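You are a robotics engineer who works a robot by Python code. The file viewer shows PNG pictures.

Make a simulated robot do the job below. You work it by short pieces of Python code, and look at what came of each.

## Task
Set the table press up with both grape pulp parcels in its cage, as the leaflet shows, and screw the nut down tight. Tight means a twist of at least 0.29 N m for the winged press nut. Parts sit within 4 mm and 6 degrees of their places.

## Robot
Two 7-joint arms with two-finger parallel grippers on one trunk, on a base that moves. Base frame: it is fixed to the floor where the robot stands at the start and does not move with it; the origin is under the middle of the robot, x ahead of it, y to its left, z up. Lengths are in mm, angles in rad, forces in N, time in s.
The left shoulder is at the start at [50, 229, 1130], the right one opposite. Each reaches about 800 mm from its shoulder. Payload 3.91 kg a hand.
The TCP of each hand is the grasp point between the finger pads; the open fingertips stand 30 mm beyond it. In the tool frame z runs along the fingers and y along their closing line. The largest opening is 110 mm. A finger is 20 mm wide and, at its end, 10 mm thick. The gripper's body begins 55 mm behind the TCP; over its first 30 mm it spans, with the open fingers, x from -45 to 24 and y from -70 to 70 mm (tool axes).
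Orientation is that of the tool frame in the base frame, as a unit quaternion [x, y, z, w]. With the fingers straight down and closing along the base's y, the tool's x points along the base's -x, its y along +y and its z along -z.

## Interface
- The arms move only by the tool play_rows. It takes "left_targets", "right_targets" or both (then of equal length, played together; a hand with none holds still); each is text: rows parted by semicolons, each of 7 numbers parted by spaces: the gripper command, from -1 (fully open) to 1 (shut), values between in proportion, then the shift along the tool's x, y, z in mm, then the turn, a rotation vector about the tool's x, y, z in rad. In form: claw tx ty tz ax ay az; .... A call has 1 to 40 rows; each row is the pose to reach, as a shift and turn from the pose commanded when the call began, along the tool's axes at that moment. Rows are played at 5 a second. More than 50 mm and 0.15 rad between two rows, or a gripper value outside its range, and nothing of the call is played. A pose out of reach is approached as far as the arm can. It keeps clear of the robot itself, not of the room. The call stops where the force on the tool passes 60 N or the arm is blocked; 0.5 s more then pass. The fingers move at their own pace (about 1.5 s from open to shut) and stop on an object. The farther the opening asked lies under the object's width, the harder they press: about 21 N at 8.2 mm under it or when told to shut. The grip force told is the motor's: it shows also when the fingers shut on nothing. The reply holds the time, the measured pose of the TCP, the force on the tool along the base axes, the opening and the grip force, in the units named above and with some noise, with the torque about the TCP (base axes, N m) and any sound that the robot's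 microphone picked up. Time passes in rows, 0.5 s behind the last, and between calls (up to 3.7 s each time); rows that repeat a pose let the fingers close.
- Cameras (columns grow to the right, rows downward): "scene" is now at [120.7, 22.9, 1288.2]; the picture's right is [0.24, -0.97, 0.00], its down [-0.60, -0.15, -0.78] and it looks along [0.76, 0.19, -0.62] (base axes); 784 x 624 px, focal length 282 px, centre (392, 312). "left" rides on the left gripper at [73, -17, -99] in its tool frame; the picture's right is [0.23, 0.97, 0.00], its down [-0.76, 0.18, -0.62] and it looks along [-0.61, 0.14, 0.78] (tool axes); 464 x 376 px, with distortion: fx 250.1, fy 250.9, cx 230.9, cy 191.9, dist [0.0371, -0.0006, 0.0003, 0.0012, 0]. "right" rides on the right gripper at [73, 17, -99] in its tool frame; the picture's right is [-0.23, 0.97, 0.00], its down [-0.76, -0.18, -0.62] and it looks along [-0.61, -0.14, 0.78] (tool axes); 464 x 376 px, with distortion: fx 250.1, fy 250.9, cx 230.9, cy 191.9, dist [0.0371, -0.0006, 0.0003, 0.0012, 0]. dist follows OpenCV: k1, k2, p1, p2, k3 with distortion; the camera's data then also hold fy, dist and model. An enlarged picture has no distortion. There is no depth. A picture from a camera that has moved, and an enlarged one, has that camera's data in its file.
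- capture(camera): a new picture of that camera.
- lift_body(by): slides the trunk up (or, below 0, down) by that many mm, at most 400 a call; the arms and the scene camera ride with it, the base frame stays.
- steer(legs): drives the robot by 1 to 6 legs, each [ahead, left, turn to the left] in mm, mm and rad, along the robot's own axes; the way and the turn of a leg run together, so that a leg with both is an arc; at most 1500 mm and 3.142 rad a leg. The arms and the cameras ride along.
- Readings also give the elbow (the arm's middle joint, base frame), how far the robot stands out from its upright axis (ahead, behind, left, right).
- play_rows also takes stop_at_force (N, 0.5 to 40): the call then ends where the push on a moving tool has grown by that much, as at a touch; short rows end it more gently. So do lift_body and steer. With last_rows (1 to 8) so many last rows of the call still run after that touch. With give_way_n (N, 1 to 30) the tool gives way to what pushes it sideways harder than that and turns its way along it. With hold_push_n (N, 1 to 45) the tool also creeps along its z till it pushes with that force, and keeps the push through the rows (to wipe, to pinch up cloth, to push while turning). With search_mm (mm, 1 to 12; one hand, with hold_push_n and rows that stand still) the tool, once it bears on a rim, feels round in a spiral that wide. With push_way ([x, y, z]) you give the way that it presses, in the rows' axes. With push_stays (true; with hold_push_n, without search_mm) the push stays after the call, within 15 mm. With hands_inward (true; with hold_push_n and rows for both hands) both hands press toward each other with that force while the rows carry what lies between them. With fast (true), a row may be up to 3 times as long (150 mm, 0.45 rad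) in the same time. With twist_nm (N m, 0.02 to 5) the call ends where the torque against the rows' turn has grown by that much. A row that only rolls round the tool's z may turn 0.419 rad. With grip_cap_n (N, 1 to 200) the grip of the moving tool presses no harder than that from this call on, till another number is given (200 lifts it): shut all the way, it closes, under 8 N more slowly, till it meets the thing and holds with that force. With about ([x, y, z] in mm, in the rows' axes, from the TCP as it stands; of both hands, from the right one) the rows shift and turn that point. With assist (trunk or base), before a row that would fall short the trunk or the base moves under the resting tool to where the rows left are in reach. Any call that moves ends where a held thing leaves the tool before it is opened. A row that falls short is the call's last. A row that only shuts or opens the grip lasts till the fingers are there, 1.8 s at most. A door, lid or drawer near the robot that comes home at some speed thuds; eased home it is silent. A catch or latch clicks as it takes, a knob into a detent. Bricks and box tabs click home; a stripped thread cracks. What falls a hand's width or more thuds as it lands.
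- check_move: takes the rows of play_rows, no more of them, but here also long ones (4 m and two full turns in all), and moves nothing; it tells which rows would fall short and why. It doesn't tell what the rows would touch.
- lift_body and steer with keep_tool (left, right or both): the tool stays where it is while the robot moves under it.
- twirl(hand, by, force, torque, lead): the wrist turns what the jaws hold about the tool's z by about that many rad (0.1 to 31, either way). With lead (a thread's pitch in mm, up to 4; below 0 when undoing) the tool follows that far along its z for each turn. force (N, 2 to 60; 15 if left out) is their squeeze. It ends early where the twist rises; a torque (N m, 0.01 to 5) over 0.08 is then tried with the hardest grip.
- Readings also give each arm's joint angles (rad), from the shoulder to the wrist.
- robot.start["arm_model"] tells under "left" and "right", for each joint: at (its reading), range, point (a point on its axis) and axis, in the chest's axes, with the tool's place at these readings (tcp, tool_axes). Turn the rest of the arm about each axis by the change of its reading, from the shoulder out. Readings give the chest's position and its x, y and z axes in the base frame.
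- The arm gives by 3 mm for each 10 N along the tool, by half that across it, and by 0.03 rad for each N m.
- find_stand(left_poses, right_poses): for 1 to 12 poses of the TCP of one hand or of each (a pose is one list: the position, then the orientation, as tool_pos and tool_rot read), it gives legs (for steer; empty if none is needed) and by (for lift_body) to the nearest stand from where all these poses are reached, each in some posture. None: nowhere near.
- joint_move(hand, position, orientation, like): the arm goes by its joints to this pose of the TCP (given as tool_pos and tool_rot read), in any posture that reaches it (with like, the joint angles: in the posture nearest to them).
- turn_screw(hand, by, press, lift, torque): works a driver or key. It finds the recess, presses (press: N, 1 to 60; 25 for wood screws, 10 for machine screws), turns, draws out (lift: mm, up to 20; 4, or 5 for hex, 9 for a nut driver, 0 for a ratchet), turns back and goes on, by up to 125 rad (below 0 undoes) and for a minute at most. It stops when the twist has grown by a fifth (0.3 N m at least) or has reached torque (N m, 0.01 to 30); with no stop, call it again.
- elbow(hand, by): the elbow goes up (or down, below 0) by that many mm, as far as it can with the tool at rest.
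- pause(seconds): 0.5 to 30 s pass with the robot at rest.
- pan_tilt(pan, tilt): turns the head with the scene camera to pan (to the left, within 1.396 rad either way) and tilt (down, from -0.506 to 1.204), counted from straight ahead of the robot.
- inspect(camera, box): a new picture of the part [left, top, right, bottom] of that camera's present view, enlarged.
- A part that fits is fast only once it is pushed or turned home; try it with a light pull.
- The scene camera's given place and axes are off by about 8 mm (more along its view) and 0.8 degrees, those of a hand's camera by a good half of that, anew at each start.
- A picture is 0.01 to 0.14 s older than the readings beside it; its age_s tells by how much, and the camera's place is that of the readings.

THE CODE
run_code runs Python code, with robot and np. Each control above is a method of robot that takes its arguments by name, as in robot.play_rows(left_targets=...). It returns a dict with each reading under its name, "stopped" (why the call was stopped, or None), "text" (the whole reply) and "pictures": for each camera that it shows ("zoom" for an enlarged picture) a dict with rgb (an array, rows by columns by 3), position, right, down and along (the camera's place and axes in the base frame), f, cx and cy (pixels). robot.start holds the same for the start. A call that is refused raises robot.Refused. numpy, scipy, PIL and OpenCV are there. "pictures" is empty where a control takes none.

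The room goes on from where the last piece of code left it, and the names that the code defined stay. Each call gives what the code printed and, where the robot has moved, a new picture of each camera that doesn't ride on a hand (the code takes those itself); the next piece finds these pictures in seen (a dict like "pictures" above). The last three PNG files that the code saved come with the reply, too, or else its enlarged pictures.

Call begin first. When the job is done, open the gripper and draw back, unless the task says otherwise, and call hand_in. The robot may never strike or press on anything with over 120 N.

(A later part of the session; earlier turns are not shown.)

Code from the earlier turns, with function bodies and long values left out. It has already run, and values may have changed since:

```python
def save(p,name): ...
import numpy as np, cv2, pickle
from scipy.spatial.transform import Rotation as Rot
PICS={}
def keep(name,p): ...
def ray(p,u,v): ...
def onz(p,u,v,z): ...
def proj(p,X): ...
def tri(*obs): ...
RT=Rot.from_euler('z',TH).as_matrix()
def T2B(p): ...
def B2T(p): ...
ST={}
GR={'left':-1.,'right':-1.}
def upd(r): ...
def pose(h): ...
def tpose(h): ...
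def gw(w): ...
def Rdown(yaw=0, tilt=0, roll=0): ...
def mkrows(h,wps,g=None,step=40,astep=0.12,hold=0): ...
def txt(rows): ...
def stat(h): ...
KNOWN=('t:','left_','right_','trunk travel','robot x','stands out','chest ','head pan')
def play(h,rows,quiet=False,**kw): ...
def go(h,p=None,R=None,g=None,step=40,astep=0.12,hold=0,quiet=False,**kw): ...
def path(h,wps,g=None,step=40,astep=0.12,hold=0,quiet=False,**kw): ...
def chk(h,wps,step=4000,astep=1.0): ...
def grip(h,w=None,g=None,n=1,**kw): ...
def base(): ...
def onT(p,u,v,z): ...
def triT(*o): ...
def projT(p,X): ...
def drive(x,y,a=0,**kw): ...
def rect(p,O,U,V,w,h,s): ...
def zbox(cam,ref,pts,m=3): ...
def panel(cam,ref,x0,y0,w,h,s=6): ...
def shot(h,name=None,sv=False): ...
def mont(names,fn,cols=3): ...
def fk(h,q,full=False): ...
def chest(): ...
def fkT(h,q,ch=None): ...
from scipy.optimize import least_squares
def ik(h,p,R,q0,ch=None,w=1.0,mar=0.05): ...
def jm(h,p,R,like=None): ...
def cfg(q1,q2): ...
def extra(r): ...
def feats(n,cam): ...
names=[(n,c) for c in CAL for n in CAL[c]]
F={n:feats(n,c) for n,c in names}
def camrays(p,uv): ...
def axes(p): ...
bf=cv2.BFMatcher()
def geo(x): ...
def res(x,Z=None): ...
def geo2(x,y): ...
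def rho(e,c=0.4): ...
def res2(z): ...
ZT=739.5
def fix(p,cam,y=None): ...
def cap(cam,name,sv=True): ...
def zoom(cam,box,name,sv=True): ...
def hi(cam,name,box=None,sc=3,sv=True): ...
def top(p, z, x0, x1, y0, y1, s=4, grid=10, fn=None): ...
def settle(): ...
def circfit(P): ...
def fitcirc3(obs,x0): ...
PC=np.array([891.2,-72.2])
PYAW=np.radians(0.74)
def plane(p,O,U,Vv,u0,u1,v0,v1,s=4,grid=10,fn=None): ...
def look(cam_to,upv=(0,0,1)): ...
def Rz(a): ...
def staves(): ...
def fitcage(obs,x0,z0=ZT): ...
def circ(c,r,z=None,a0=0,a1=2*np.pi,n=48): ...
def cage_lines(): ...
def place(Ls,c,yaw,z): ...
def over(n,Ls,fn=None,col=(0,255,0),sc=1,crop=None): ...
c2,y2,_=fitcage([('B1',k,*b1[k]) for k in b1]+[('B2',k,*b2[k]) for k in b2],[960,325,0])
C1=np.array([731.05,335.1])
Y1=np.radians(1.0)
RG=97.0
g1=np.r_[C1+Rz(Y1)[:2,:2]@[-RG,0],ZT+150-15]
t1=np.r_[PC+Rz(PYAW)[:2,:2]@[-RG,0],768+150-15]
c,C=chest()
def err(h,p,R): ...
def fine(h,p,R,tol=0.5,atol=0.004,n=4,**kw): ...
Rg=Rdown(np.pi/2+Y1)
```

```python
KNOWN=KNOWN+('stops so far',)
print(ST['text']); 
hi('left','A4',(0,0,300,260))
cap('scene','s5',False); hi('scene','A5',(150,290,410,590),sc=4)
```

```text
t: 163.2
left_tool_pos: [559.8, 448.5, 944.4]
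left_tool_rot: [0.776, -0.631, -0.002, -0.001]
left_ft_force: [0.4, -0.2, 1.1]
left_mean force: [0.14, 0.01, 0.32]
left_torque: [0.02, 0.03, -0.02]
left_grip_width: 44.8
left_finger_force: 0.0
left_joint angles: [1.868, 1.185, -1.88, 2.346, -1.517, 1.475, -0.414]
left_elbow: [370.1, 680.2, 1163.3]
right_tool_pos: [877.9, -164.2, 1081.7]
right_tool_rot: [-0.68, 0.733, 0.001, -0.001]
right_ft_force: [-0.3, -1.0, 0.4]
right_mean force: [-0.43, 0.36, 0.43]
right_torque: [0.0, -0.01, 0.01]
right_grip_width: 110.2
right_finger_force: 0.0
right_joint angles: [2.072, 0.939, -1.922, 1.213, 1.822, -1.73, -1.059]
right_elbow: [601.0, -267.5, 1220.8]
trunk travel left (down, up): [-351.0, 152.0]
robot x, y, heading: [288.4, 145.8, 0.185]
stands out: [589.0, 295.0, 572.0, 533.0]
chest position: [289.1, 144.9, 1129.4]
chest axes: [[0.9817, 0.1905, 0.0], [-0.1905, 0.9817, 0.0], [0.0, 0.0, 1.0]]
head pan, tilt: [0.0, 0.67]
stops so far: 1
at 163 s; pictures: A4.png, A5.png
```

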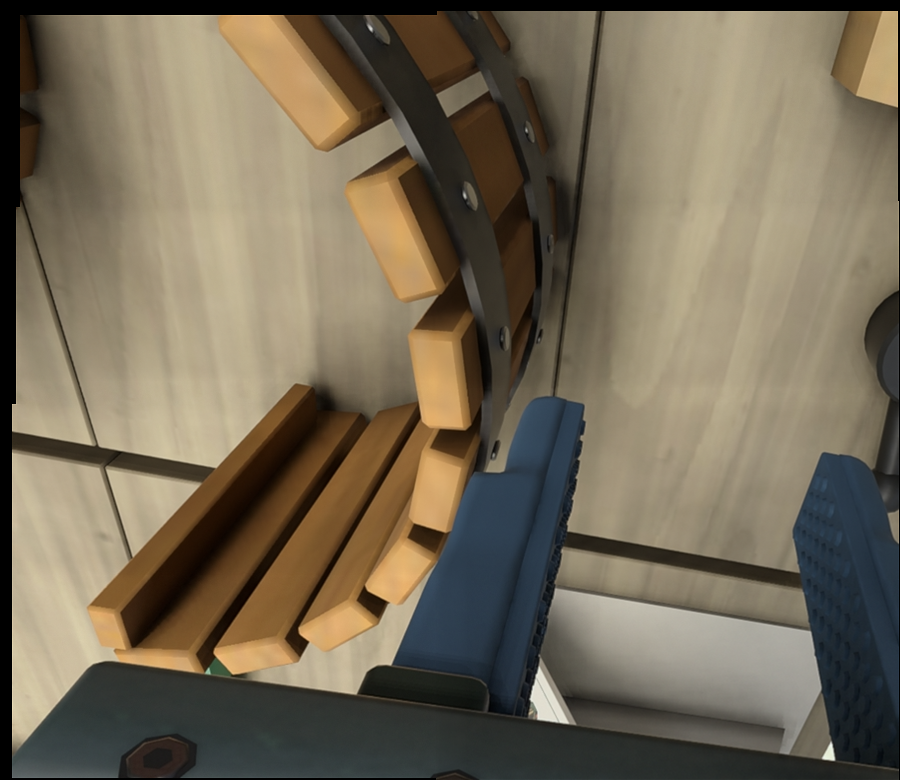

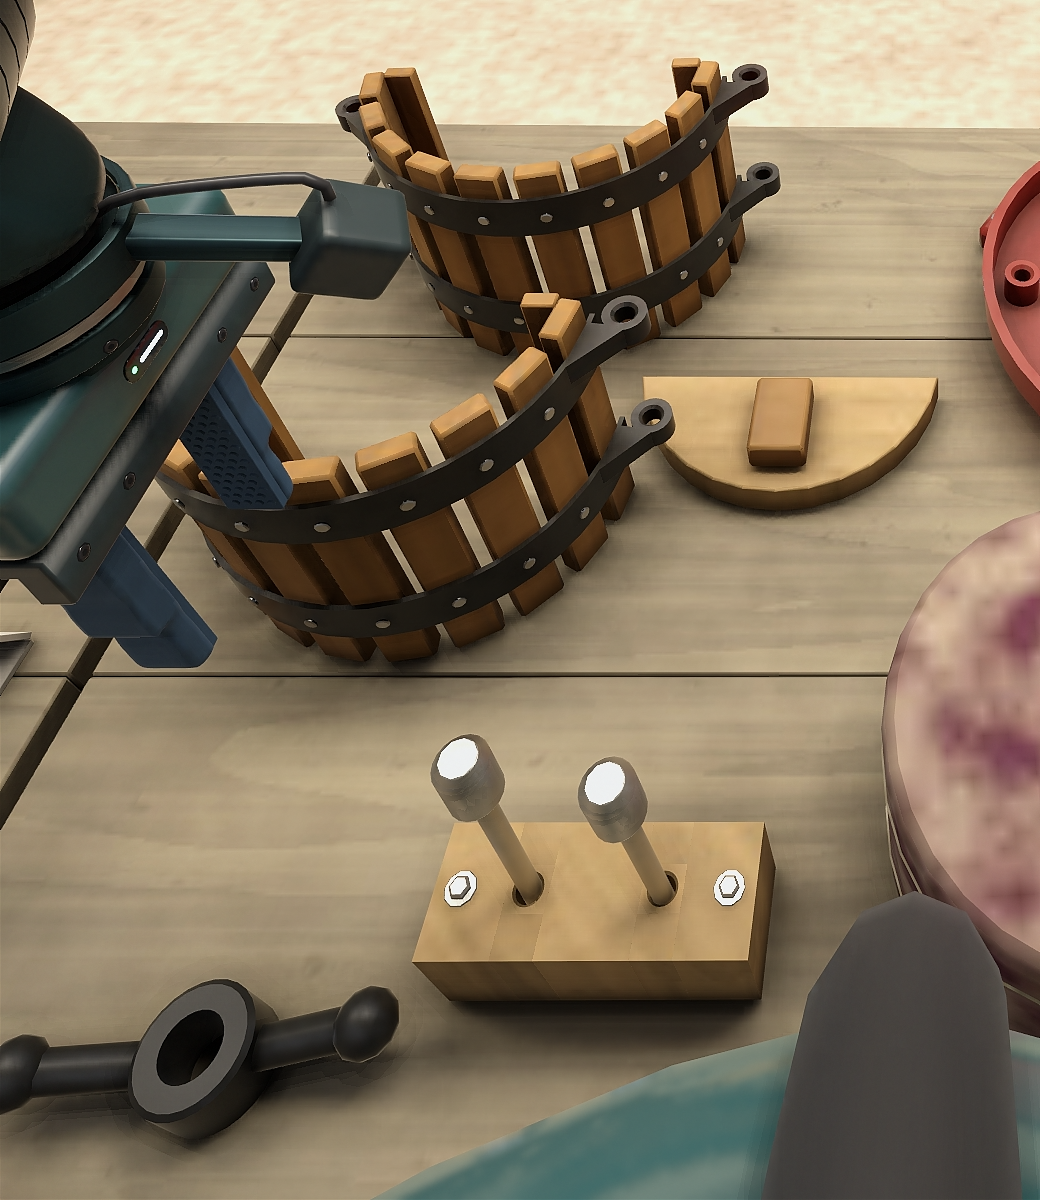

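```python
a4={9:(252,655),8:(335,622),7:(398,572),6:(437,487),5:(437,380),4:(395,237)}
a5={1:(563,313),2:(523,367),3:(463,416),4:(388,452)}
print(fitcage([('A4',k,*a4[k]) for k in a4],[780,335,0]),fitcage([('A5',k,*a5[k]) for k in a5],[780,335,0]))
print(onT('A5',625,314,874.3),onT('A5',652,414,796.5),'cage2 eye',onT('A5',750,76,874.3),onT('A5',763,174,796.5))
print(triT(('A4',395,237),('A5',388,452)))
for i in range(5):
    settle(); p,R=tpose('left'); print(p,Rot.from_matrix(R@Rg.T).as_rotvec(),ST['chest position'])
```

```text
(array([785.3, 353. ]), np.float64(-0.31), np.float64(0.57)) (array([780.9, 354.5]), np.float64(2.19), np.float64(0.67))
[781.472 237.13  874.3  ] [781.52  236.863 796.5  ] cage2 eye [963.314 206.136 874.3  ] [961.705 205.765 796.5  ]
(array([702.081, 313.961, 881.385]), [0.4, 0.4])
[635.45  332.899 944.4  ] [ 0.004  0.001 -0.005] [289.1, 144.9, 1129.4]
[635.45  332.899 944.4  ] [ 0.004  0.001 -0.005] [289.1, 144.9, 1129.4]
[635.45  332.899 944.4  ] [ 0.004  0.001 -0.005] [289.1, 144.9, 1129.4]
[635.45  332.899 944.4  ] [ 0.004  0.001 -0.005] [289.1, 144.9, 1129.4]
[635.45  332.899 944.4  ] [ 0.004  0.001 -0.005] [289.1, 144.9, 1129.4]
at 166 s; pictures: scene
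```

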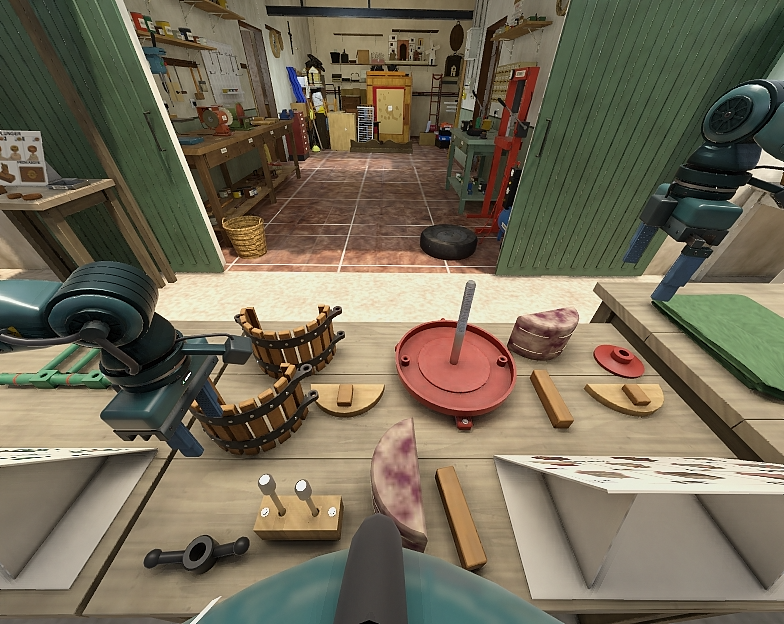

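```python
print('A5 sock',onT('A5',1022,274,785.5),'(889.6,43.6)')
print('A5 holes',onT('A5',527,889,790.5),onT('A5',661,888,790.5),'(578.5,240.8),(578.2,191.2)')
print('A5 nut',onT('A5',192,1046,759.5),'(535.6,352.9)')
print('a nut',onT('a',310,118,759.5))
# automatic registration of a picture against the calibrated survey (table-plane features)
REF=[n for n,c in names if c!='scene']
def grey(p): return cv2.cvtColor(p['rgb'],cv2.COLOR_RGB2GRAY)
# 3D landmark cloud from the survey
LM=[];LD=[]
for i,(a,ca) in enumerate(names):
    pa=PICS[a]; best={}
    for j,(b,cb) in enumerate(names):
        pb=PICS[b]
        if i==j or cb=='scene' or np.linalg.norm(pa['position']-pb['position'])<60: continue
        ms=[m for m,n2 in bf.knnMatch(F[a][1],F[b][1],k=2) if m.distance<0.75*n2.distance]
        if not ms: continue
        U=camrays(pa,F[a][0][[m.queryIdx for m in ms]])@axes(pa).T; W=camrays(pb,F[b][0][[m.trainIdx for m in ms]])@axes(pb).T
        w=pb['position']-pa['position']; bb=(U*W).sum(1); du=U@w; dv=W@w; t=(du-bb*dv)/(1-bb*bb); s=(bb*du-dv)/(1-bb*bb)
        Xa=pa['position']+U*t[:,None]; Xb=pb['position']+W*s[:,None]
        for m,x,y,b_ in zip(ms,Xa,Xb,bb):
            if np.linalg.norm(x-y)<0.8 and b_<0.97 and 730<x[2]<1010: best.setdefault(m.queryIdx,[]).append((x+y)/2)
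    for k,v in best.items():
        if len(v)>=2 and np.std(v,0).max()<2: LM.append(np.median(v,0)); LD.append(F[a][1][k])
LM=np.array(LM);LD=np.array(LD); print(len(LM))
def register(n,cam):
    p=PICS[n]; uv,d=feats(n,cam)
    ms=[m for m in bf.match(d,LD) if m.distance<260]
    X=LM[[m.trainIdx for m in ms]]; u=uv[[m.queryIdx for m in ms]]
    ok=np.linalg.norm(proj(p,X)-u,axis=1)<8; X=X[ok]; D=camrays(p,u[ok]); A=axes(p)
    def f(x):
        c=(X-p['position']-RT@x[3:])@(Rot.from_rotvec(RT@x[:3]/1000).as_matrix()@A); c/=np.linalg.norm(c,axis=1)[:,None]
        return np.r_[((c-D)*250).ravel(),x*0.05]
    s=least_squares(f,np.zeros(6),loss='cauchy',f_scale=0.3); e=np.linalg.norm(f(s.x)[:-6].reshape(-1,3),axis=1)
    print(n,'n',len(X),'inl',(e<0.6).sum(),'rot mrad',s.x[:3].round(1),'shift',s.x[3:].round(1)); return s.x
register('s5','scene'); register('a','left'); cap('right','r5',False); register('r5','right'); register('H3','left');
```

```text
A5 sock [889.288  43.089 785.5  ] (889.6,43.6)
A5 holes [577.324 239.673 790.5  ] [577.85  189.987 790.5  ] (578.5,240.8),(578.2,191.2)
A5 nut [537.666 355.166 759.5  ] (535.6,352.9)
a nut [534.406 353.96  759.5  ]
2775
s5 n 225 inl 182 rot mrad [-0.7 -0.  -0.4] shift [ 0.2  0.2 -0.3]
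a n 16 inl 13 rot mrad [-1.3  0.6  1.1] shift [-1.2 -0.8  0.7]
r5 n 68 inl 54 rot mrad [ 2.6  4.4 -1.6] shift [ 1.2 -1.1 -1.8]
H3 n 4 inl 4 rot mrad [-0.6  0.2 -0.3] shift [-0.8  2.4 -1. ]
at 166 s; pictures: none, as the robot has not moved
```

```python
Ls=place(cage_lines(),c2,np.radians(y2),ZT)+place(cage_lines(),[781.5,353],np.radians(0.3),ZT)
over('A5',Ls,'a.png',crop=(100,0,900,700)); over('A4',Ls,'b.png'); over('s4',Ls,'c.png',sc=5,crop=(1150,1380,1800,1850));
```

```text
at 166 s; pictures: a.png, b.png, c.png
```

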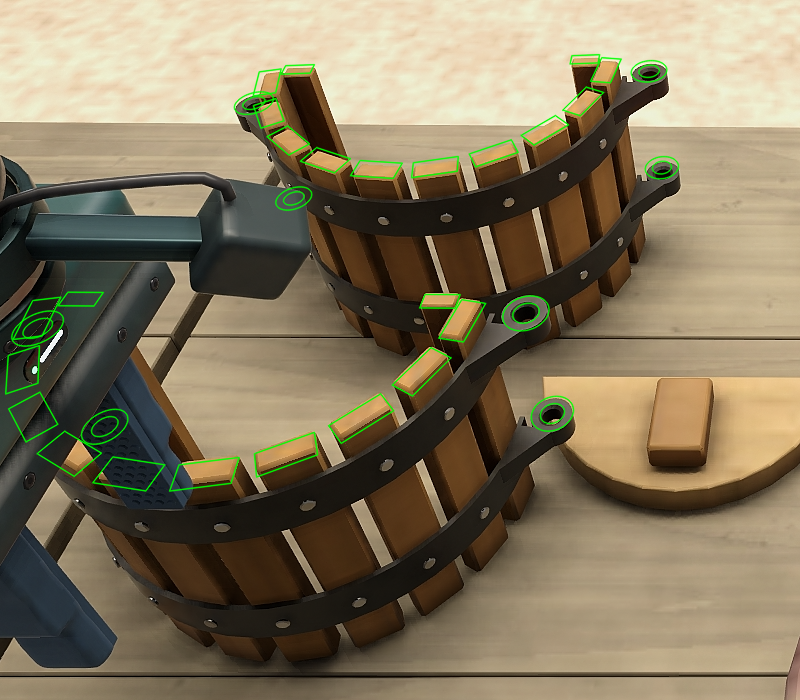

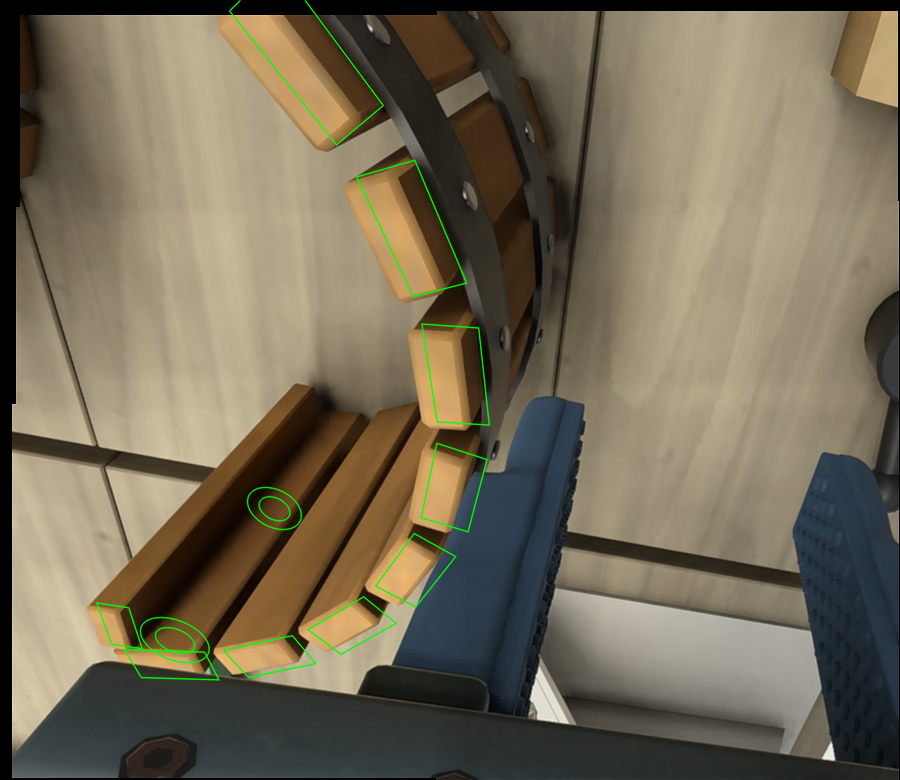

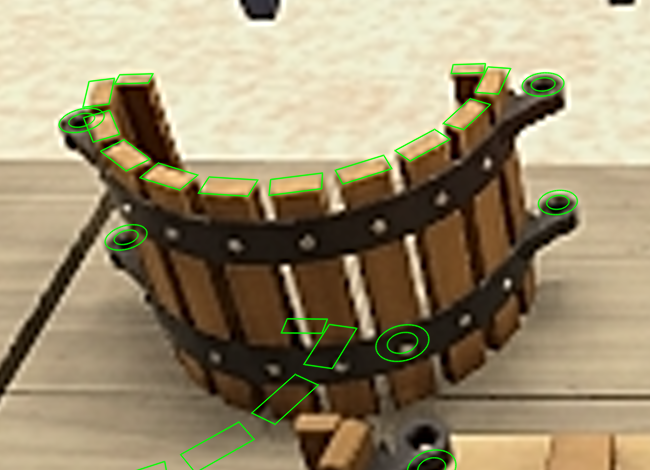

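```python
EYE={'Ru':[0,-116,135],'Rl':[0,-116,57],'Lu':[0,116,122.5],'Ll':[0,116,44.5]}
def cpt(k): return np.array(EYE[k],float) if isinstance(k,str) else staves()[k-1]
def fitcage2(obs,x0,z0=ZT):
    def f(x):
        out=[]
        for n,k,u,v in obs:
            X=Rz(x[2])@cpt(k)+[x[0],x[1],z0]; o,d=ray(n,u,v); o=B2T(o); d=B2T(d); w=X-o; out.append((w-d*(w@d))/(0.4+np.linalg.norm(w)/600))
        return np.concatenate(out)
    s=least_squares(f,np.array(x0,float)); print('cage',s.x[:2].round(1),round(np.degrees(s.x[2]),2),'res',np.linalg.norm(f(s.x).reshape(-1,3),axis=1).round(1)); return s.x[:2],s.x[2]
ob=[('A4',k,*a4[k]) for k in a4]+[('A5',k,*a5[k]) for k in a5]+[('A5','Ru',625,314),('A5','Rl',652,414)]
C1,Y1=fitcage2(ob,[783,353,0])
g1=np.r_[C1+Rz(Y1)[:2,:2]@[-RG,0],ZT+150-15]; Rg=Rdown(np.pi/2+Y1)
go('left',g1+[0,0,62],Rg,step=15,hold=2); hi('left','A6',(60,0,330,260))
over('A6',place(cage_lines(),C1,Y1,ZT),'A6.png');
```

```text
cage [785.  352.5] -0.7 res [0.3 1.1 0.3 1.  1.3 1.3 1.3 0.3 1.2 1.5 1.4 1.2]
left t 167.0 p [687.5 353.  938.5] z [-0.001  0.004 -1.   ] yaw 1.565 w 44.8 gf 0.1 F [ 0.2 -0.2  0.6] M [-0.01  0.01 -0.02] stop: None
at 167 s; pictures: scene, A6.png
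```

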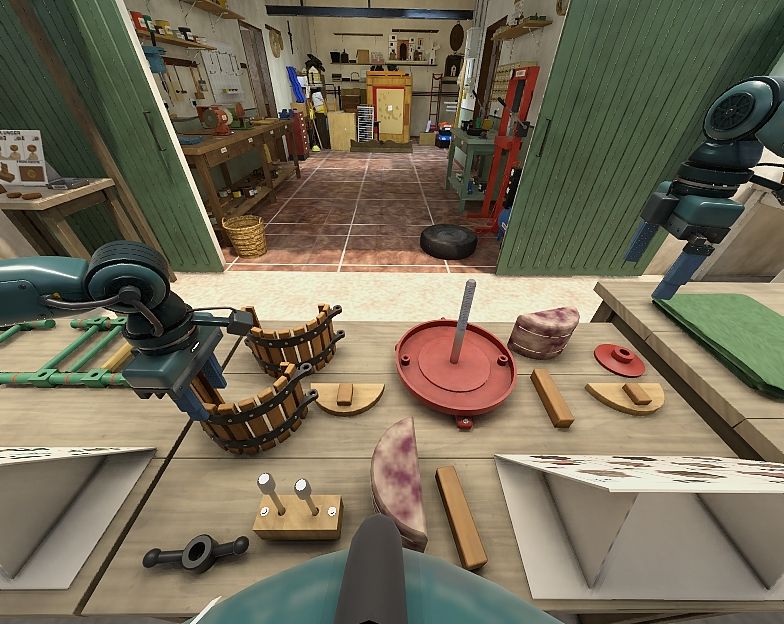

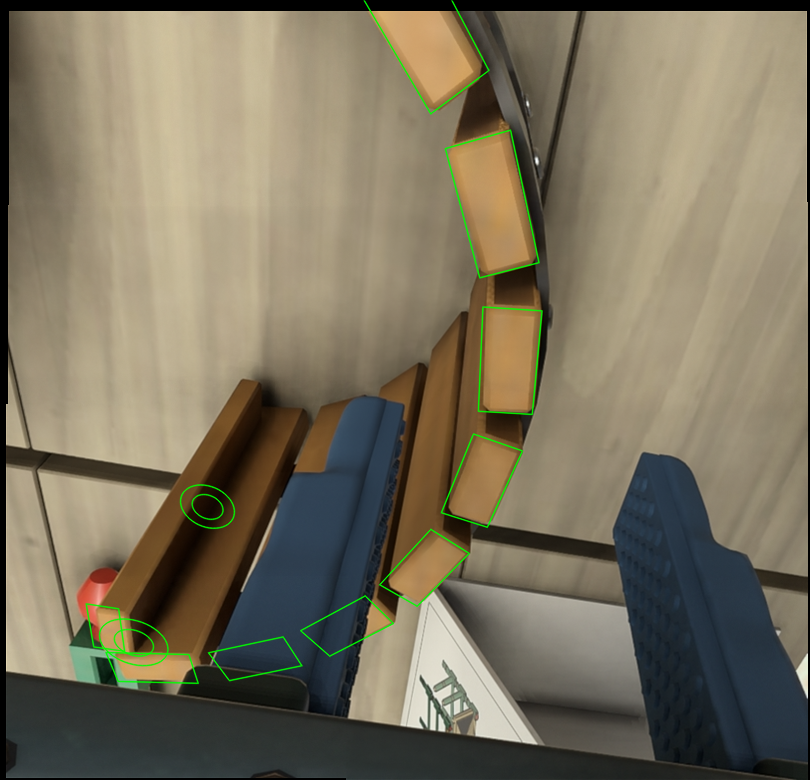

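```python
C1=np.array([784.6,353.0]); Y1=np.radians(0.2)
g1=np.r_[C1+Rz(Y1)[:2,:2]@[-RG,0],ZT+150-15]; Rg=Rdown(np.pi/2+Y1)
go('left',g1,Rg,step=8,hold=2,stop_at_force=5)
grip('left',g=1); settle(); stat('left')
go('left',g1+[0,0,20],Rg,step=5,hold=3); upd(robot.pause(seconds=1)); print(ST['left_mean force']); stat('left')
hi('left','A7',(0,0,330,260)); hi('scene','A8',(170,300,370,490),sc=4)
```

```text
left t 170.1 p [688.4 354.5 873.7] z [-0.    -0.003 -1.   ] yaw 1.570 w 44.8 gf 0.1 F [0.  0.2 0.1] M [-0.01  0.01  0.01] stop: None
left t 171.1 p [688.6 354.7 873.9] z [ 0.001 -0.004 -1.   ] yaw 1.573 w 14.3 gf 21.4 F [ 0.9 -0.4  0.8] M [-0.03  0.08  0.05] stop: None
left t 171.7 p [688.6 354.7 873.9] z [ 0.001 -0.004 -1.   ] yaw 1.573 w 14.3 gf 21.0 F [1.8 1.6 1.8] M [0.1  0.11 0.04] stop: None
left t 173.3 p [686.2 352.4 894.6] z [-0.002  0.006 -1.   ] yaw 1.572 w 14.2 gf 21.3 F [ 0.5  0.4 -6. ] M [-0.    0.24  0.  ] stop: None
[0.18, 0.08, -5.9]
left t 174.3 p [686.3 352.5 894.5] z [-0.002  0.006 -1.   ] yaw 1.572 w 14.2 gf 20.9 F [ 0.3  0.8 -6.2] M [0.   0.26 0.02] stop: None
at 174 s; pictures: scene, A7.png, A8.png
```

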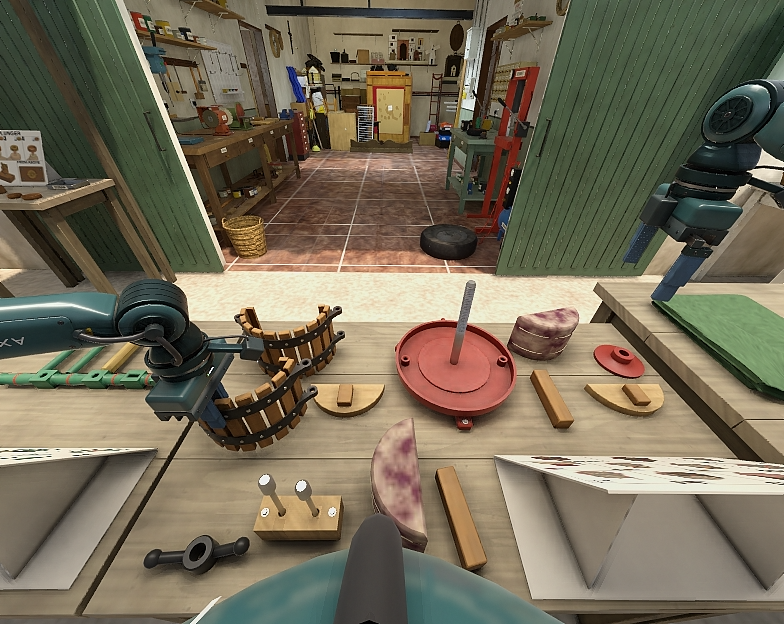

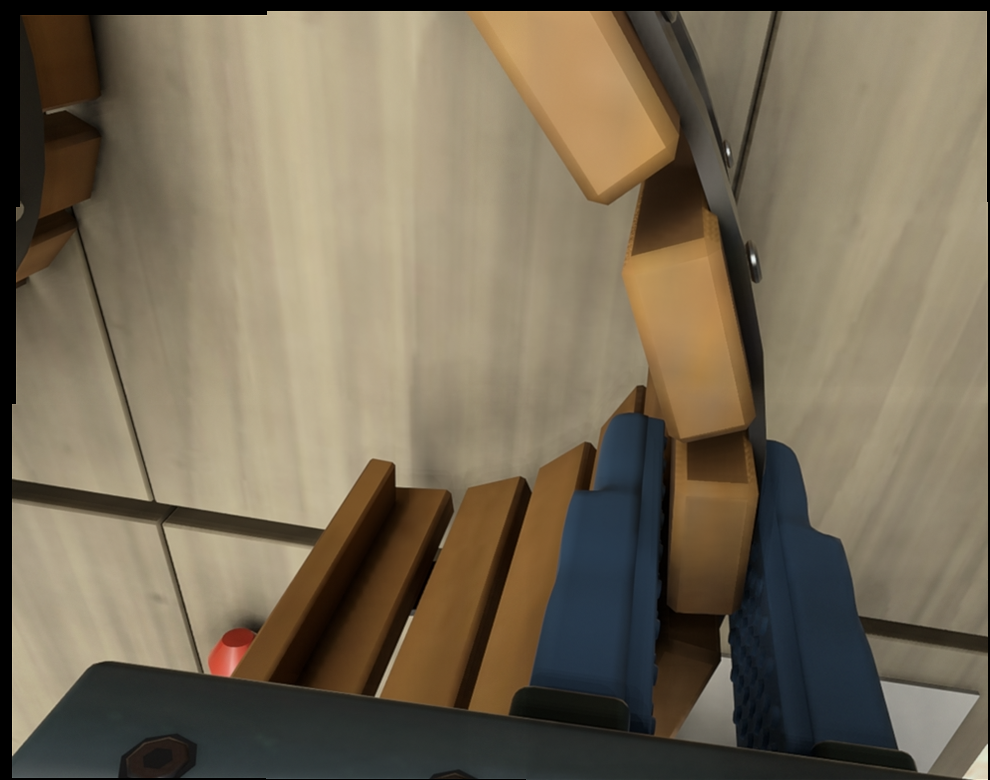

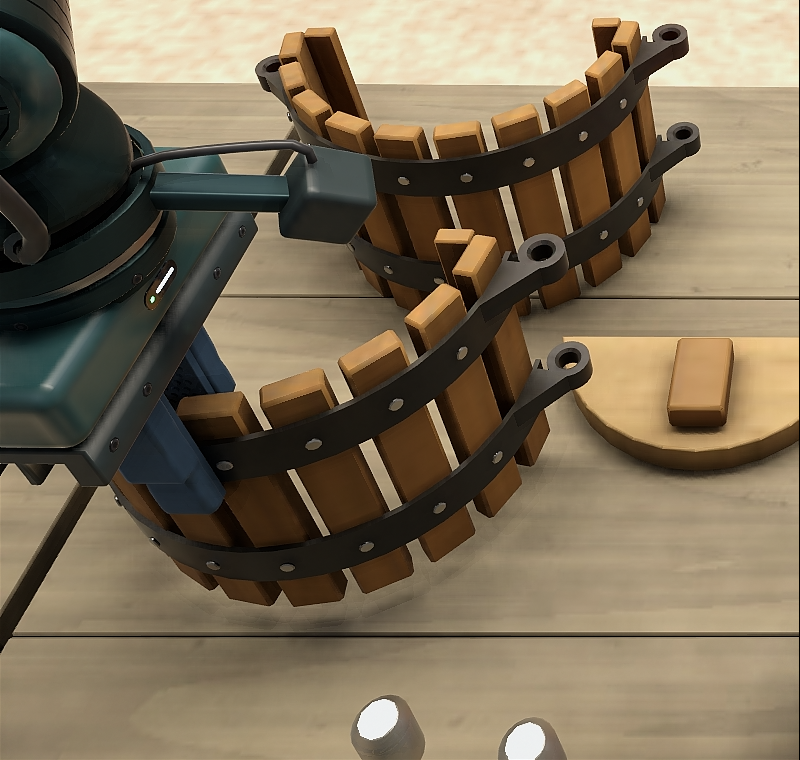

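```python
go('left',[686,352,1070],None,step=25)
Rt=Rdown(np.pi/2+PYAW)
path('left',[([745,200,1070],Rt),([750,-73,1070],Rt)],step=25,hold=2)
go('left',[785,-73,1060],Rt,step=15,hold=2)
for i in range(5):
    go('left',[790,-73.5,1050],Rt,hold=2,quiet=True); e,a=err('left',[790,-73.5,1050],Rt); print(e,a,ST['chest position'])
print(ST['left_joint angles'])
```

```text
left t 176.3 p [ 686.5  351.2 1067.8] z [-0.002  0.006 -1.   ] yaw 1.572 w 14.2 gf 21.3 F [ 0.3 -0.4 -6.3] M [ 0.01  0.23 -0.04] stop: None
left t 180.5 p [ 748.3  -70.7 1074.1] z [-0.    -0.003 -1.   ] yaw 1.580 w 14.2 gf 21.4 F [-0.7  0.9 -7.4] M [0.   0.26 0.02] stop: None
left t 181.7 p [ 785.6  -73.  1057.9] z [ 0.008 -0.006 -1.   ] yaw 1.590 w 14.2 gf 21.1 F [-0.1 -0.3 -6.1] M [0.   0.23 0.03] stop: None
[ 0.236  1.574 -0.8  ] [-0.004 -0.001  0.002] [289.3, 145.1, 1130.4]
[-0.649  2.256  0.3  ] [-0.004 -0.001  0.002] [289.4, 145.0, 1130.4]
[ 0.115 -2.173 -0.6  ] [ 0.003 -0.    -0.007] [289.4, 144.9, 1130.4]
[ 0.492  1.32  -0.4  ] [ 0.006 -0.001  0.003] [289.4, 145.1, 1130.4]
[-1.34  -1.277  0.4  ] [-0.003  0.003  0.003] [289.4, 145.0, 1130.4]
[1.881, -0.391, -1.709, 0.679, -1.196, 1.639, -0.499]
at 185 s; pictures: scene
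```

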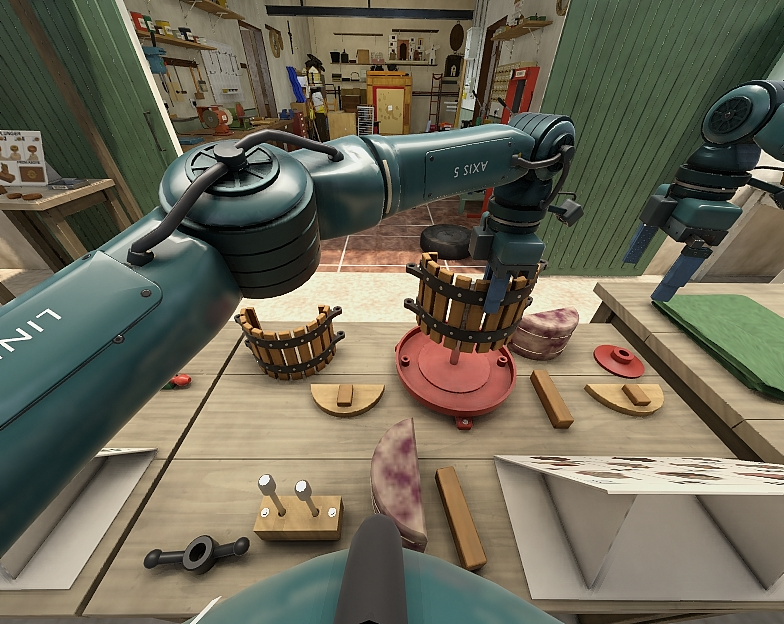

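```python
def nudge(h,dp=(0,0,0),da=(0,0,0),n=1,hold=1,quiet=True,**kw):
    p,R=tpose(h); rows=[[GR[h],*(R.T@np.array(dp,float)*(i+1)/n),*(R.T@np.array(da,float)*(i+1)/n)] for i in range(n)]
    return play(h,rows+[rows[-1]]*hold,quiet,**kw)
def fine(h,p,R,tol=0.6,atol=0.004,n=6,k=0.45,verbose=False,**kw):
    for i in range(n):
        e,a=err(h,p,R)
        if verbose: print(e.round(1),a.round(4))
        if np.linalg.norm(e)<tol and np.linalg.norm(a)<atol: break
        r=nudge(h,e*(k if np.linalg.norm(e)<4 else 0.8),a*(k if np.linalg.norm(a)<0.015 else 0.8),**kw)
        if r['stopped']: break
    e,a=err(h,p,R); print('  fine',h,i,'err',e.round(1),a.round(4),'F',B2T(ST[h+'_ft_force']).round(1),'M',B2T(ST[h+'_torque']).round(2))
tp=np.array([791,-73.5,935])
go('left',tp,Rt,step=10,hold=2,stop_at_force=5); fine('left',tp,Rt,verbose=True)
go('right',[880,-270,1030],Rdown(1.75,0.0),hold=2)
hi('right','D1',(120,0,400,260)); hi('scene','D2',(380,260,550,440),sc=5)
```

```text
left t 190.2 p [789.6 -73.5 934.2] z [-0.007  0.005 -1.   ] yaw 1.580 w 14.2 gf 20.5 F [ 0.1  0.4 -6.2] M [-0.01  0.21  0.02] stop: None
[1.4 0.  0.8] [-0.005 -0.007  0.003]
[0.  0.7 0.7] [-0.003 -0.005 -0.004]
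[-0.3  1.  -0.3] [-0.005 -0.004 -0.007]
[ 1.6 -1.9 -0.1] [ 0.     0.    -0.002]
[ 0.1 -0.5 -0.5] [0.    0.    0.001]
[ 0.2 -0.6 -0.5] [0.    0.    0.001]
  fine left 5 err [-0.5  0.4  0.6] [0.    0.    0.001] F [-0.5 -0.9 -4.8] M [-0.01  0.2  -0.02]
right t 194.8 p [ 881.5 -270.8 1026.1] z [ 0.006 -0.    -1.   ] yaw 1.749 w 110.2 gf 0.0 F [-0.2 -0.6  0.2] M [0.04 0.02 0.01] stop: None
at 195 s; pictures: scene, D1.png, D2.png
```

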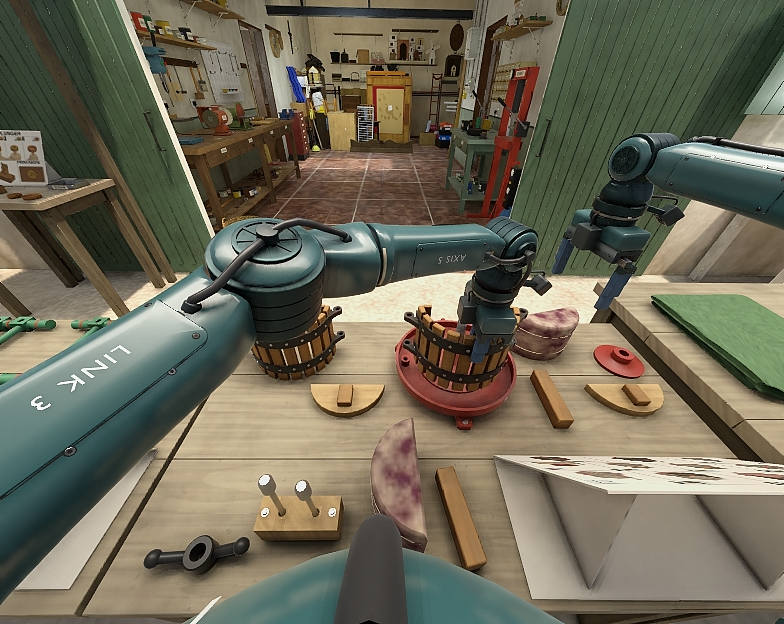

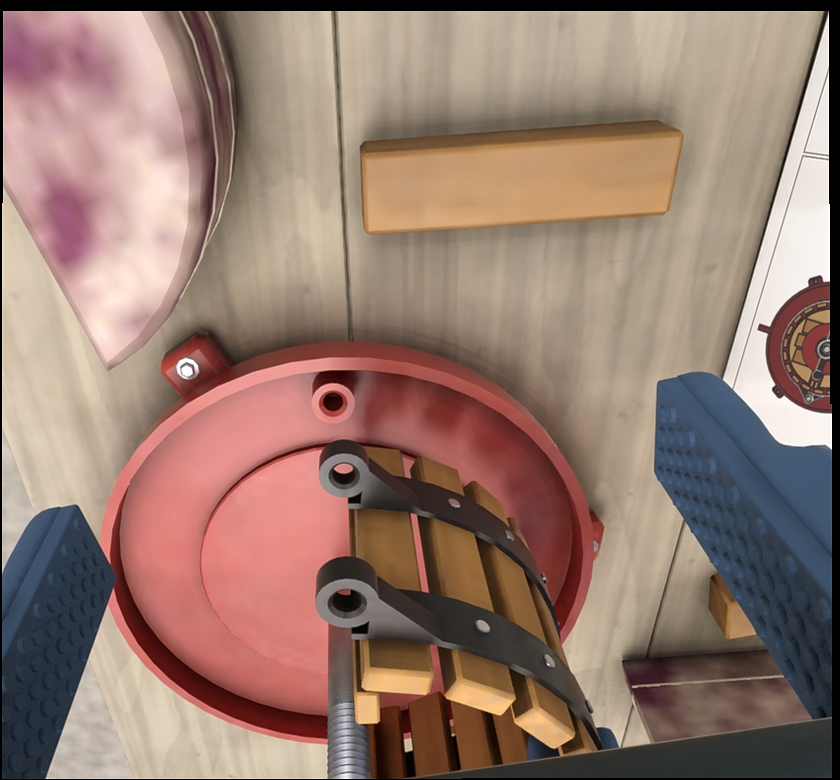

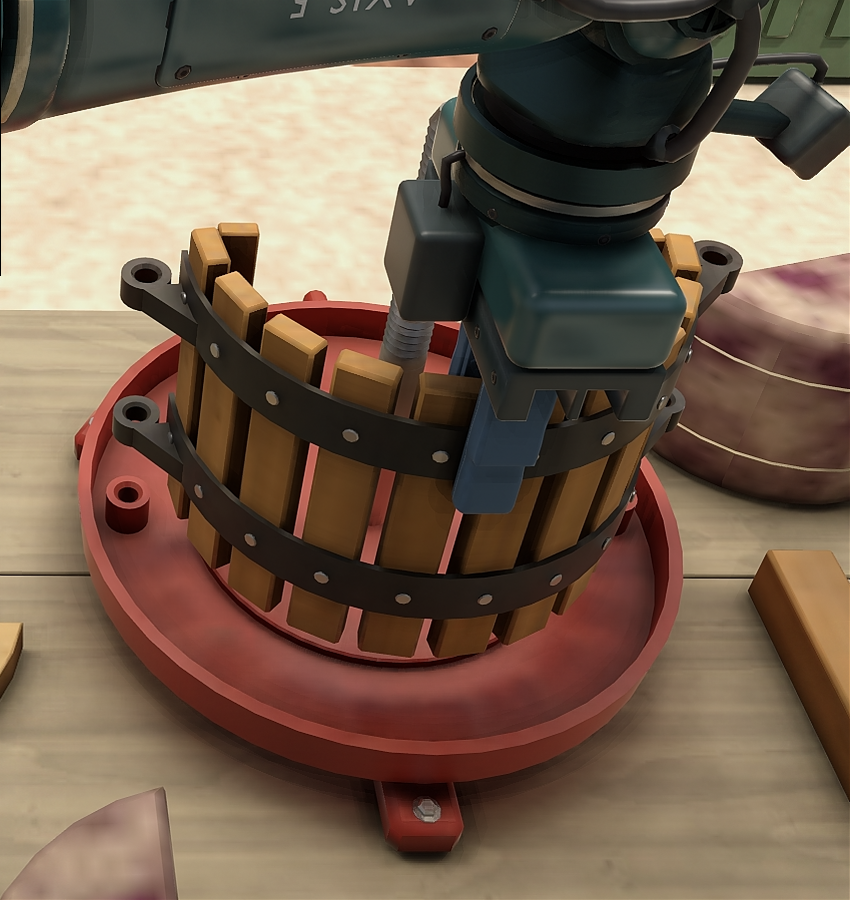

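```python
def fit6(obs,x0,pt=cpt,wr=100):
    def f(x):
        out=[]; R=Rot.from_rotvec([x[3],x[4],0]).as_matrix()@Rz(x[5])
        for n,k,u,v in obs:
            X=R@pt(k)+x[:3]; o,d=ray(n,u,v); o=B2T(o); d=B2T(d); w=X-o; out.append((w-d*(w@d))/(0.4+np.linalg.norm(w)/600))
        return np.r_[np.concatenate(out),x[3:5]*wr*0.2]
    s=least_squares(f,np.array(x0,float)); print('pose',s.x[:3].round(1),np.degrees(s.x[3:]).round(2),'res',np.linalg.norm(f(s.x)[:-2].reshape(-1,3),axis=1).round(1)); return s.x
print('sockR',onT('D1',333,403,785),'sockL',onT('D2',128,493,785))
x=fit6([('D1','Ru',347,601),('D1','Rl',344,474),('D2','Lu',146,274),('D2','Ll',134,413),('D2','Ru',714,259),('D2',10,208,243),('D2',9,240,290),('D2',8,295,333),('D2',7,371,363),('D1',1,398,681),('D1',2,479,697),('D1',3,543,731)],[888,-72,800,0,0,0])
print(tpose('left')[0]); print(triT(('D1',347,601),('D2',714,259)))
```

```text
sockR [ 892.15  -187.099  785.   ] sockL [889.959  42.56  785.   ]
pose [884.8 -74.4 799.8] [-0.15  1.23  0.3 ] res [1.8 0.7 0.4 0.8 1.7 0.9 0.4 0.7 0.7 0.8 1.  1.7]
[791.172 -74.126 934.5  ]
(array([ 886.318, -189.878,  934.423]), [0.8, 0.8])
at 195 s; pictures: none, as the robot has not moved
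```

```python
def Rof(x): return Rot.from_rotvec([x[3],x[4],0]).as_matrix()@Rz(x[5])
def inhand(h,x):
    p,R=tpose(h); return R.T@(x[:3]-p),R.T@Rof(x)
def tcp_for(ih,c,Ro):
    R=Ro@ih[1].T; return np.array(c,float)-R@ih[0],R
IH=inhand('left',x)
p,R=tcp_for(IH,[*PC,795],Rz(PYAW)); go('left',p,R,step=4,hold=1); fine('left',p,R,n=3)
p,R=tcp_for(IH,[*PC,775],Rz(PYAW)); go('left',p,R,step=3,hold=1,stop_at_force=3); fine('left',p,R,n=4)
hi('right','D1',(180,100,340,260),sc=5); hi('scene','D2',(380,290,550,430),sc=5)
```

```text
left t 195.7 p [796.4 -73.5 928.7] z [ 0.027 -0.001 -1.   ] yaw 1.593 w 14.2 gf 20.3 F [ 0.1 -0.1 -6.5] M [-0.02  0.28  0.03] stop: None
  fine left 2 err [ 0.5 -0.3 -0.6] [-0.004 -0.001  0.008] F [-0.3 -0.1 -5.5] M [-0.01  0.24 -0.01]
left t 199.4 p [796.2 -73.3 907.1] z [ 0.019  0.005 -1.   ] yaw 1.593 w 14.2 gf 20.9 F [-0.9  0.2 -6. ] M [-0.02  0.26 -0.01] stop: None
  fine left 3 err [-0.8 -0.2  2.9] [-0.004  0.002 -0.002] F [-0.1 -0.4 -6.5] M [-0.02  0.24  0.01]
at 202 s; pictures: scene, D1.png, D2.png
```

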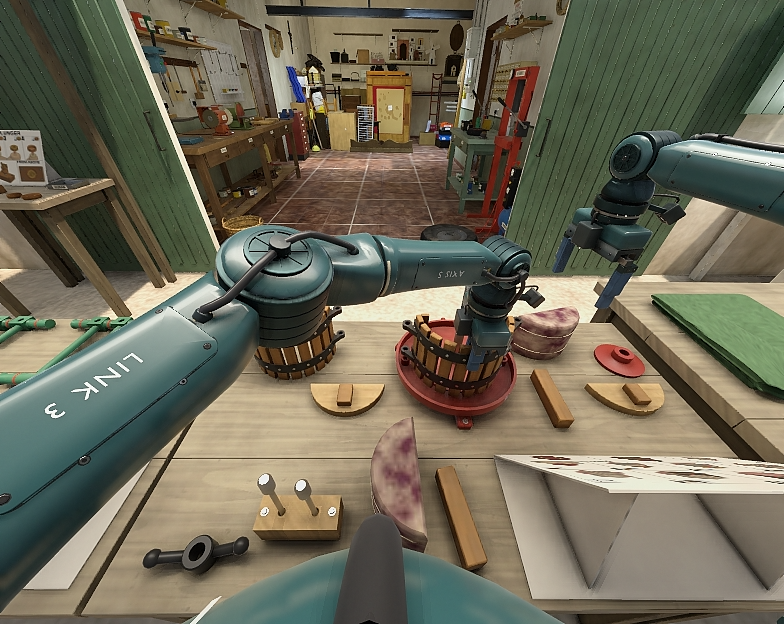

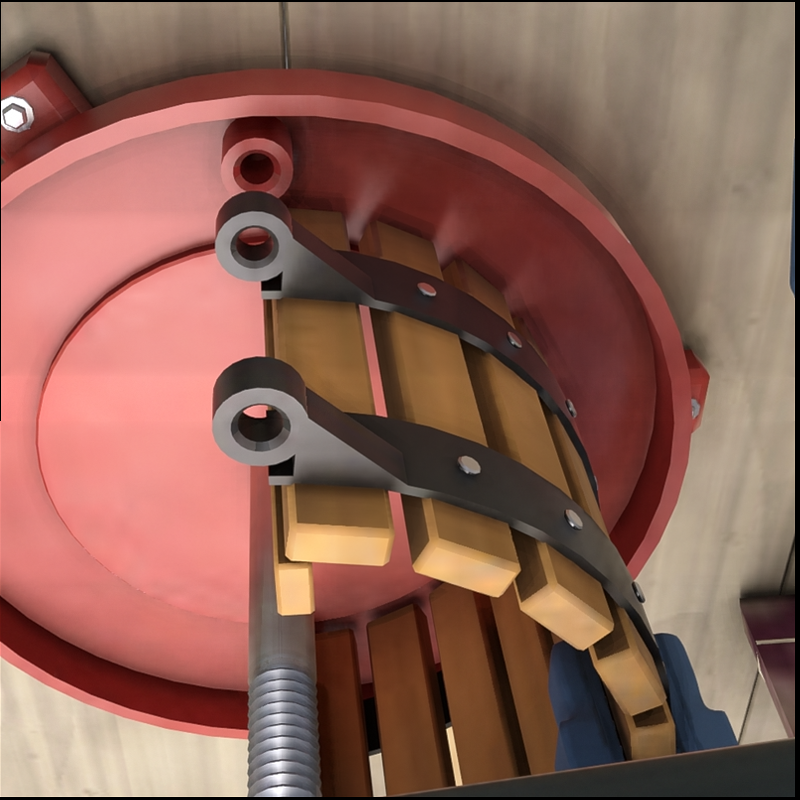

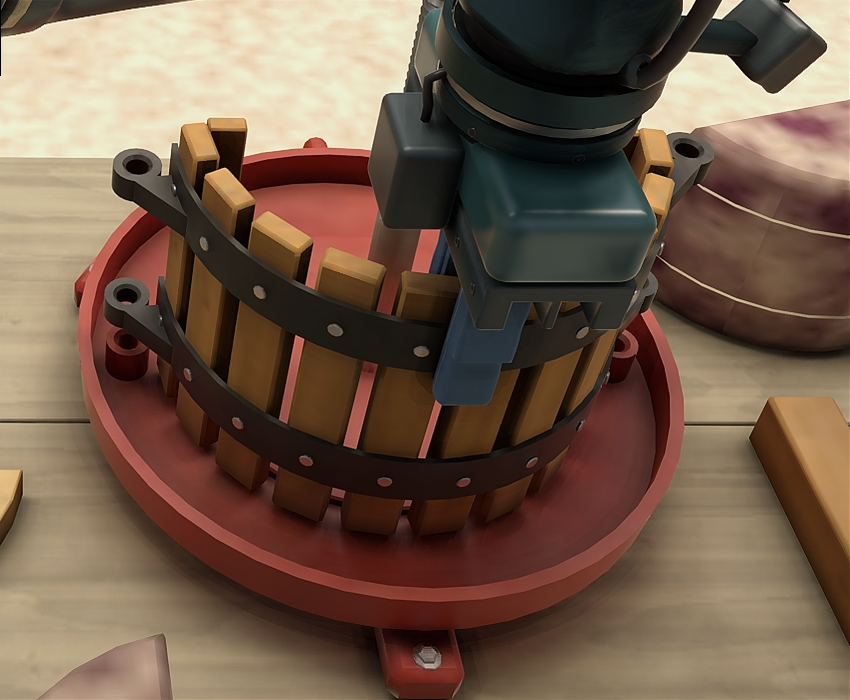

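```python
SR=np.r_[PC+Rz(PYAW)[:2,:2]@[0,-116],785]; SL=np.r_[PC+Rz(PYAW)[:2,:2]@[0,116],785]; SPT=np.r_[PC,1000.7]
def anchor(n,pts):
    p=PICS[n]; w=[]
    for u,v,X in pts:
        o,d=ray(p,u,v); t=T2B(X)-o; t/=np.linalg.norm(t); w.append(np.cross(d,t))
    Q=Rot.from_rotvec(np.mean(w,0)).as_matrix(); print(n,'anchor mrad',(np.array(w)*1000).round(1).tolist())
    for k in('right','down','along'): p[k]=Q@p[k]
anchor('D1',[(257,168,SR)]); anchor('D2',[(127,344,SL),(620,344,SR)])
x=fit6([('D1','Ru',260,427),('D1','Rl',254,245),('D2','Lu',137,165),('D2','Ll',127,294),('D2','Ru',688,148),('D2',10,199,138),('D2',9,229,186),('D2',8,283,228),('D2',7,354,261),('D1',1,338,545),('D1',2,466,568),('D1',3,567,617)],[891,-72,775,0,0,0])
print(tpose('left')[0], inhand('left',x)[0],IH[0])
```

```text
D1 anchor mrad [[0.4, -1.9, -1.0]]
D2 anchor mrad [[0.9, -2.4, 0.6], [3.6, -1.3, 4.1]]
pose [892.2 -69.8 772.5] [ 0.53 -0.12  0.4 ] res [1.6 0.9 0.7 0.8 0.3 0.7 0.2 0.4 0.3 0.7 0.4 0.9]
[795.5   -72.832 904.8  ] [ -0.087 -93.66  134.555] [  1.403 -93.597 134.73 ]
at 202 s; pictures: none, as the robot has not moved
```

```python
IH=inhand('left',x)
def obj(h,ih):
    p,R=tpose(h); Ro=R@ih[1]; return (p+R@ih[0]).round(1),np.degrees(Rot.from_matrix(Ro).as_rotvec()).round(2)
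for z in (772,770.5,769,768,767,766):
    p,R=tcp_for(IH,[*PC,z],Rz(PYAW)); e,a=err('left',p,R)
    nudge('left',[e[0]*.45,e[1]*.45,max(-1.5,min(0,e[2]))],a*0.45,hold=3)
    Fm=B2T(ST['left_mean force']); print(z,obj('left',IH),Fm.round(1),B2T(ST['left_torque']).round(2))
    if Fm[2]>-2: break
```

```text
772 (array([892. , -71.1, 773.2]), array([ 0.04, -0.08,  0.24])) [-0.1  0.3 -6.4] [0.   0.23 0.  ]
770.5 (array([892.4, -70.7, 771.9]), array([ 0.04, -0.08,  0.88])) [-0.1 -0.1 -5.8] [0.01 0.23 0.01]
769 (array([890.9, -72.1, 770.2]), array([ 0.11, -0.17,  0.88])) [ 0.5  0.2 -4.4] [ 0.04  0.2  -0.02]
768 (array([890.7, -72.4, 769.7]), array([-0.11,  0.09,  0.88])) [0.2 0.4 2.4] [0.04 0.29 0.05]
at 205 s; pictures: scene
```

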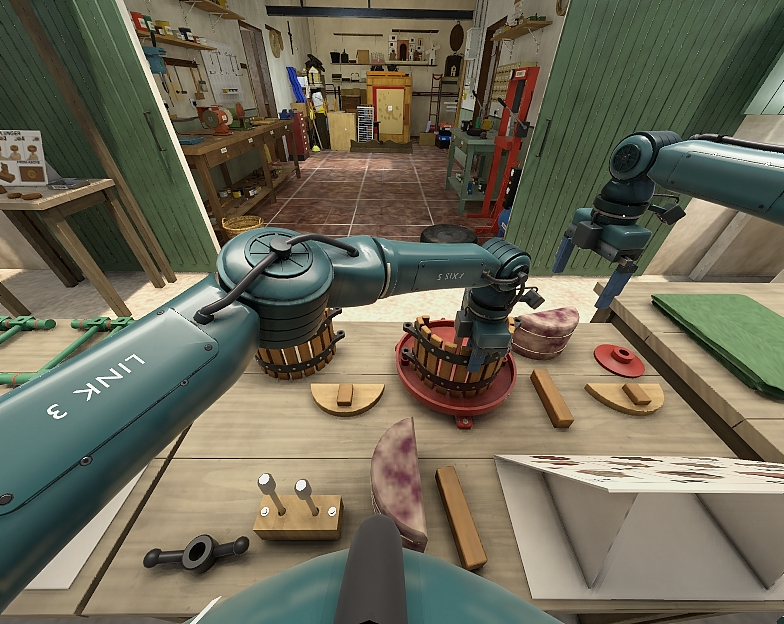

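```python
ZF=769.7
grip('left',40); p,R=tpose('left')
go('left',p+[-2,0,75],R,step=12)
path('left',[([770,20,1060],Rdown(1.0)),([805,75,1040],Rdown(0.0,-0.1))],step=25,hold=2)
p,R=tpose('left'); print('cam',p+R@[73,-17,-99])
cap('left','a'); uv=projT('a',[SL,SL+[0,0,110]]); print(uv)
hi('left','E1',(60,0,260,160),sc=5)
```

```text
left t 206.9 p [794.  -74.7 902.5] z [ 0.022 -0.005 -1.   ] yaw 1.600 w 40.1 gf 0.0 F [-0.3 -0.   0.3] M [0.04 0.   0.02] stop: None
left t 208.8 p [792.7 -73.8 976.5] z [ 0.022 -0.005 -1.   ] yaw 1.602 w 40.1 gf 0.0 F [ 0.8 -0.3 -0.2] M [-0.01  0.01 -0.01] stop: None
left t 212.2 p [ 803.6   72.9 1040.2] z [-0.102  0.004 -0.995] yaw -0.009 w 40.1 gf 0.0 F [-0.1  1.   0.1] M [0.   0.02 0.02] stop: None
cam [ 740.942   56.094 1146.073]
[[194.38  139.657]
 [186.067 176.126]]
at 212 s; pictures: scene, a.png, E1.png
```

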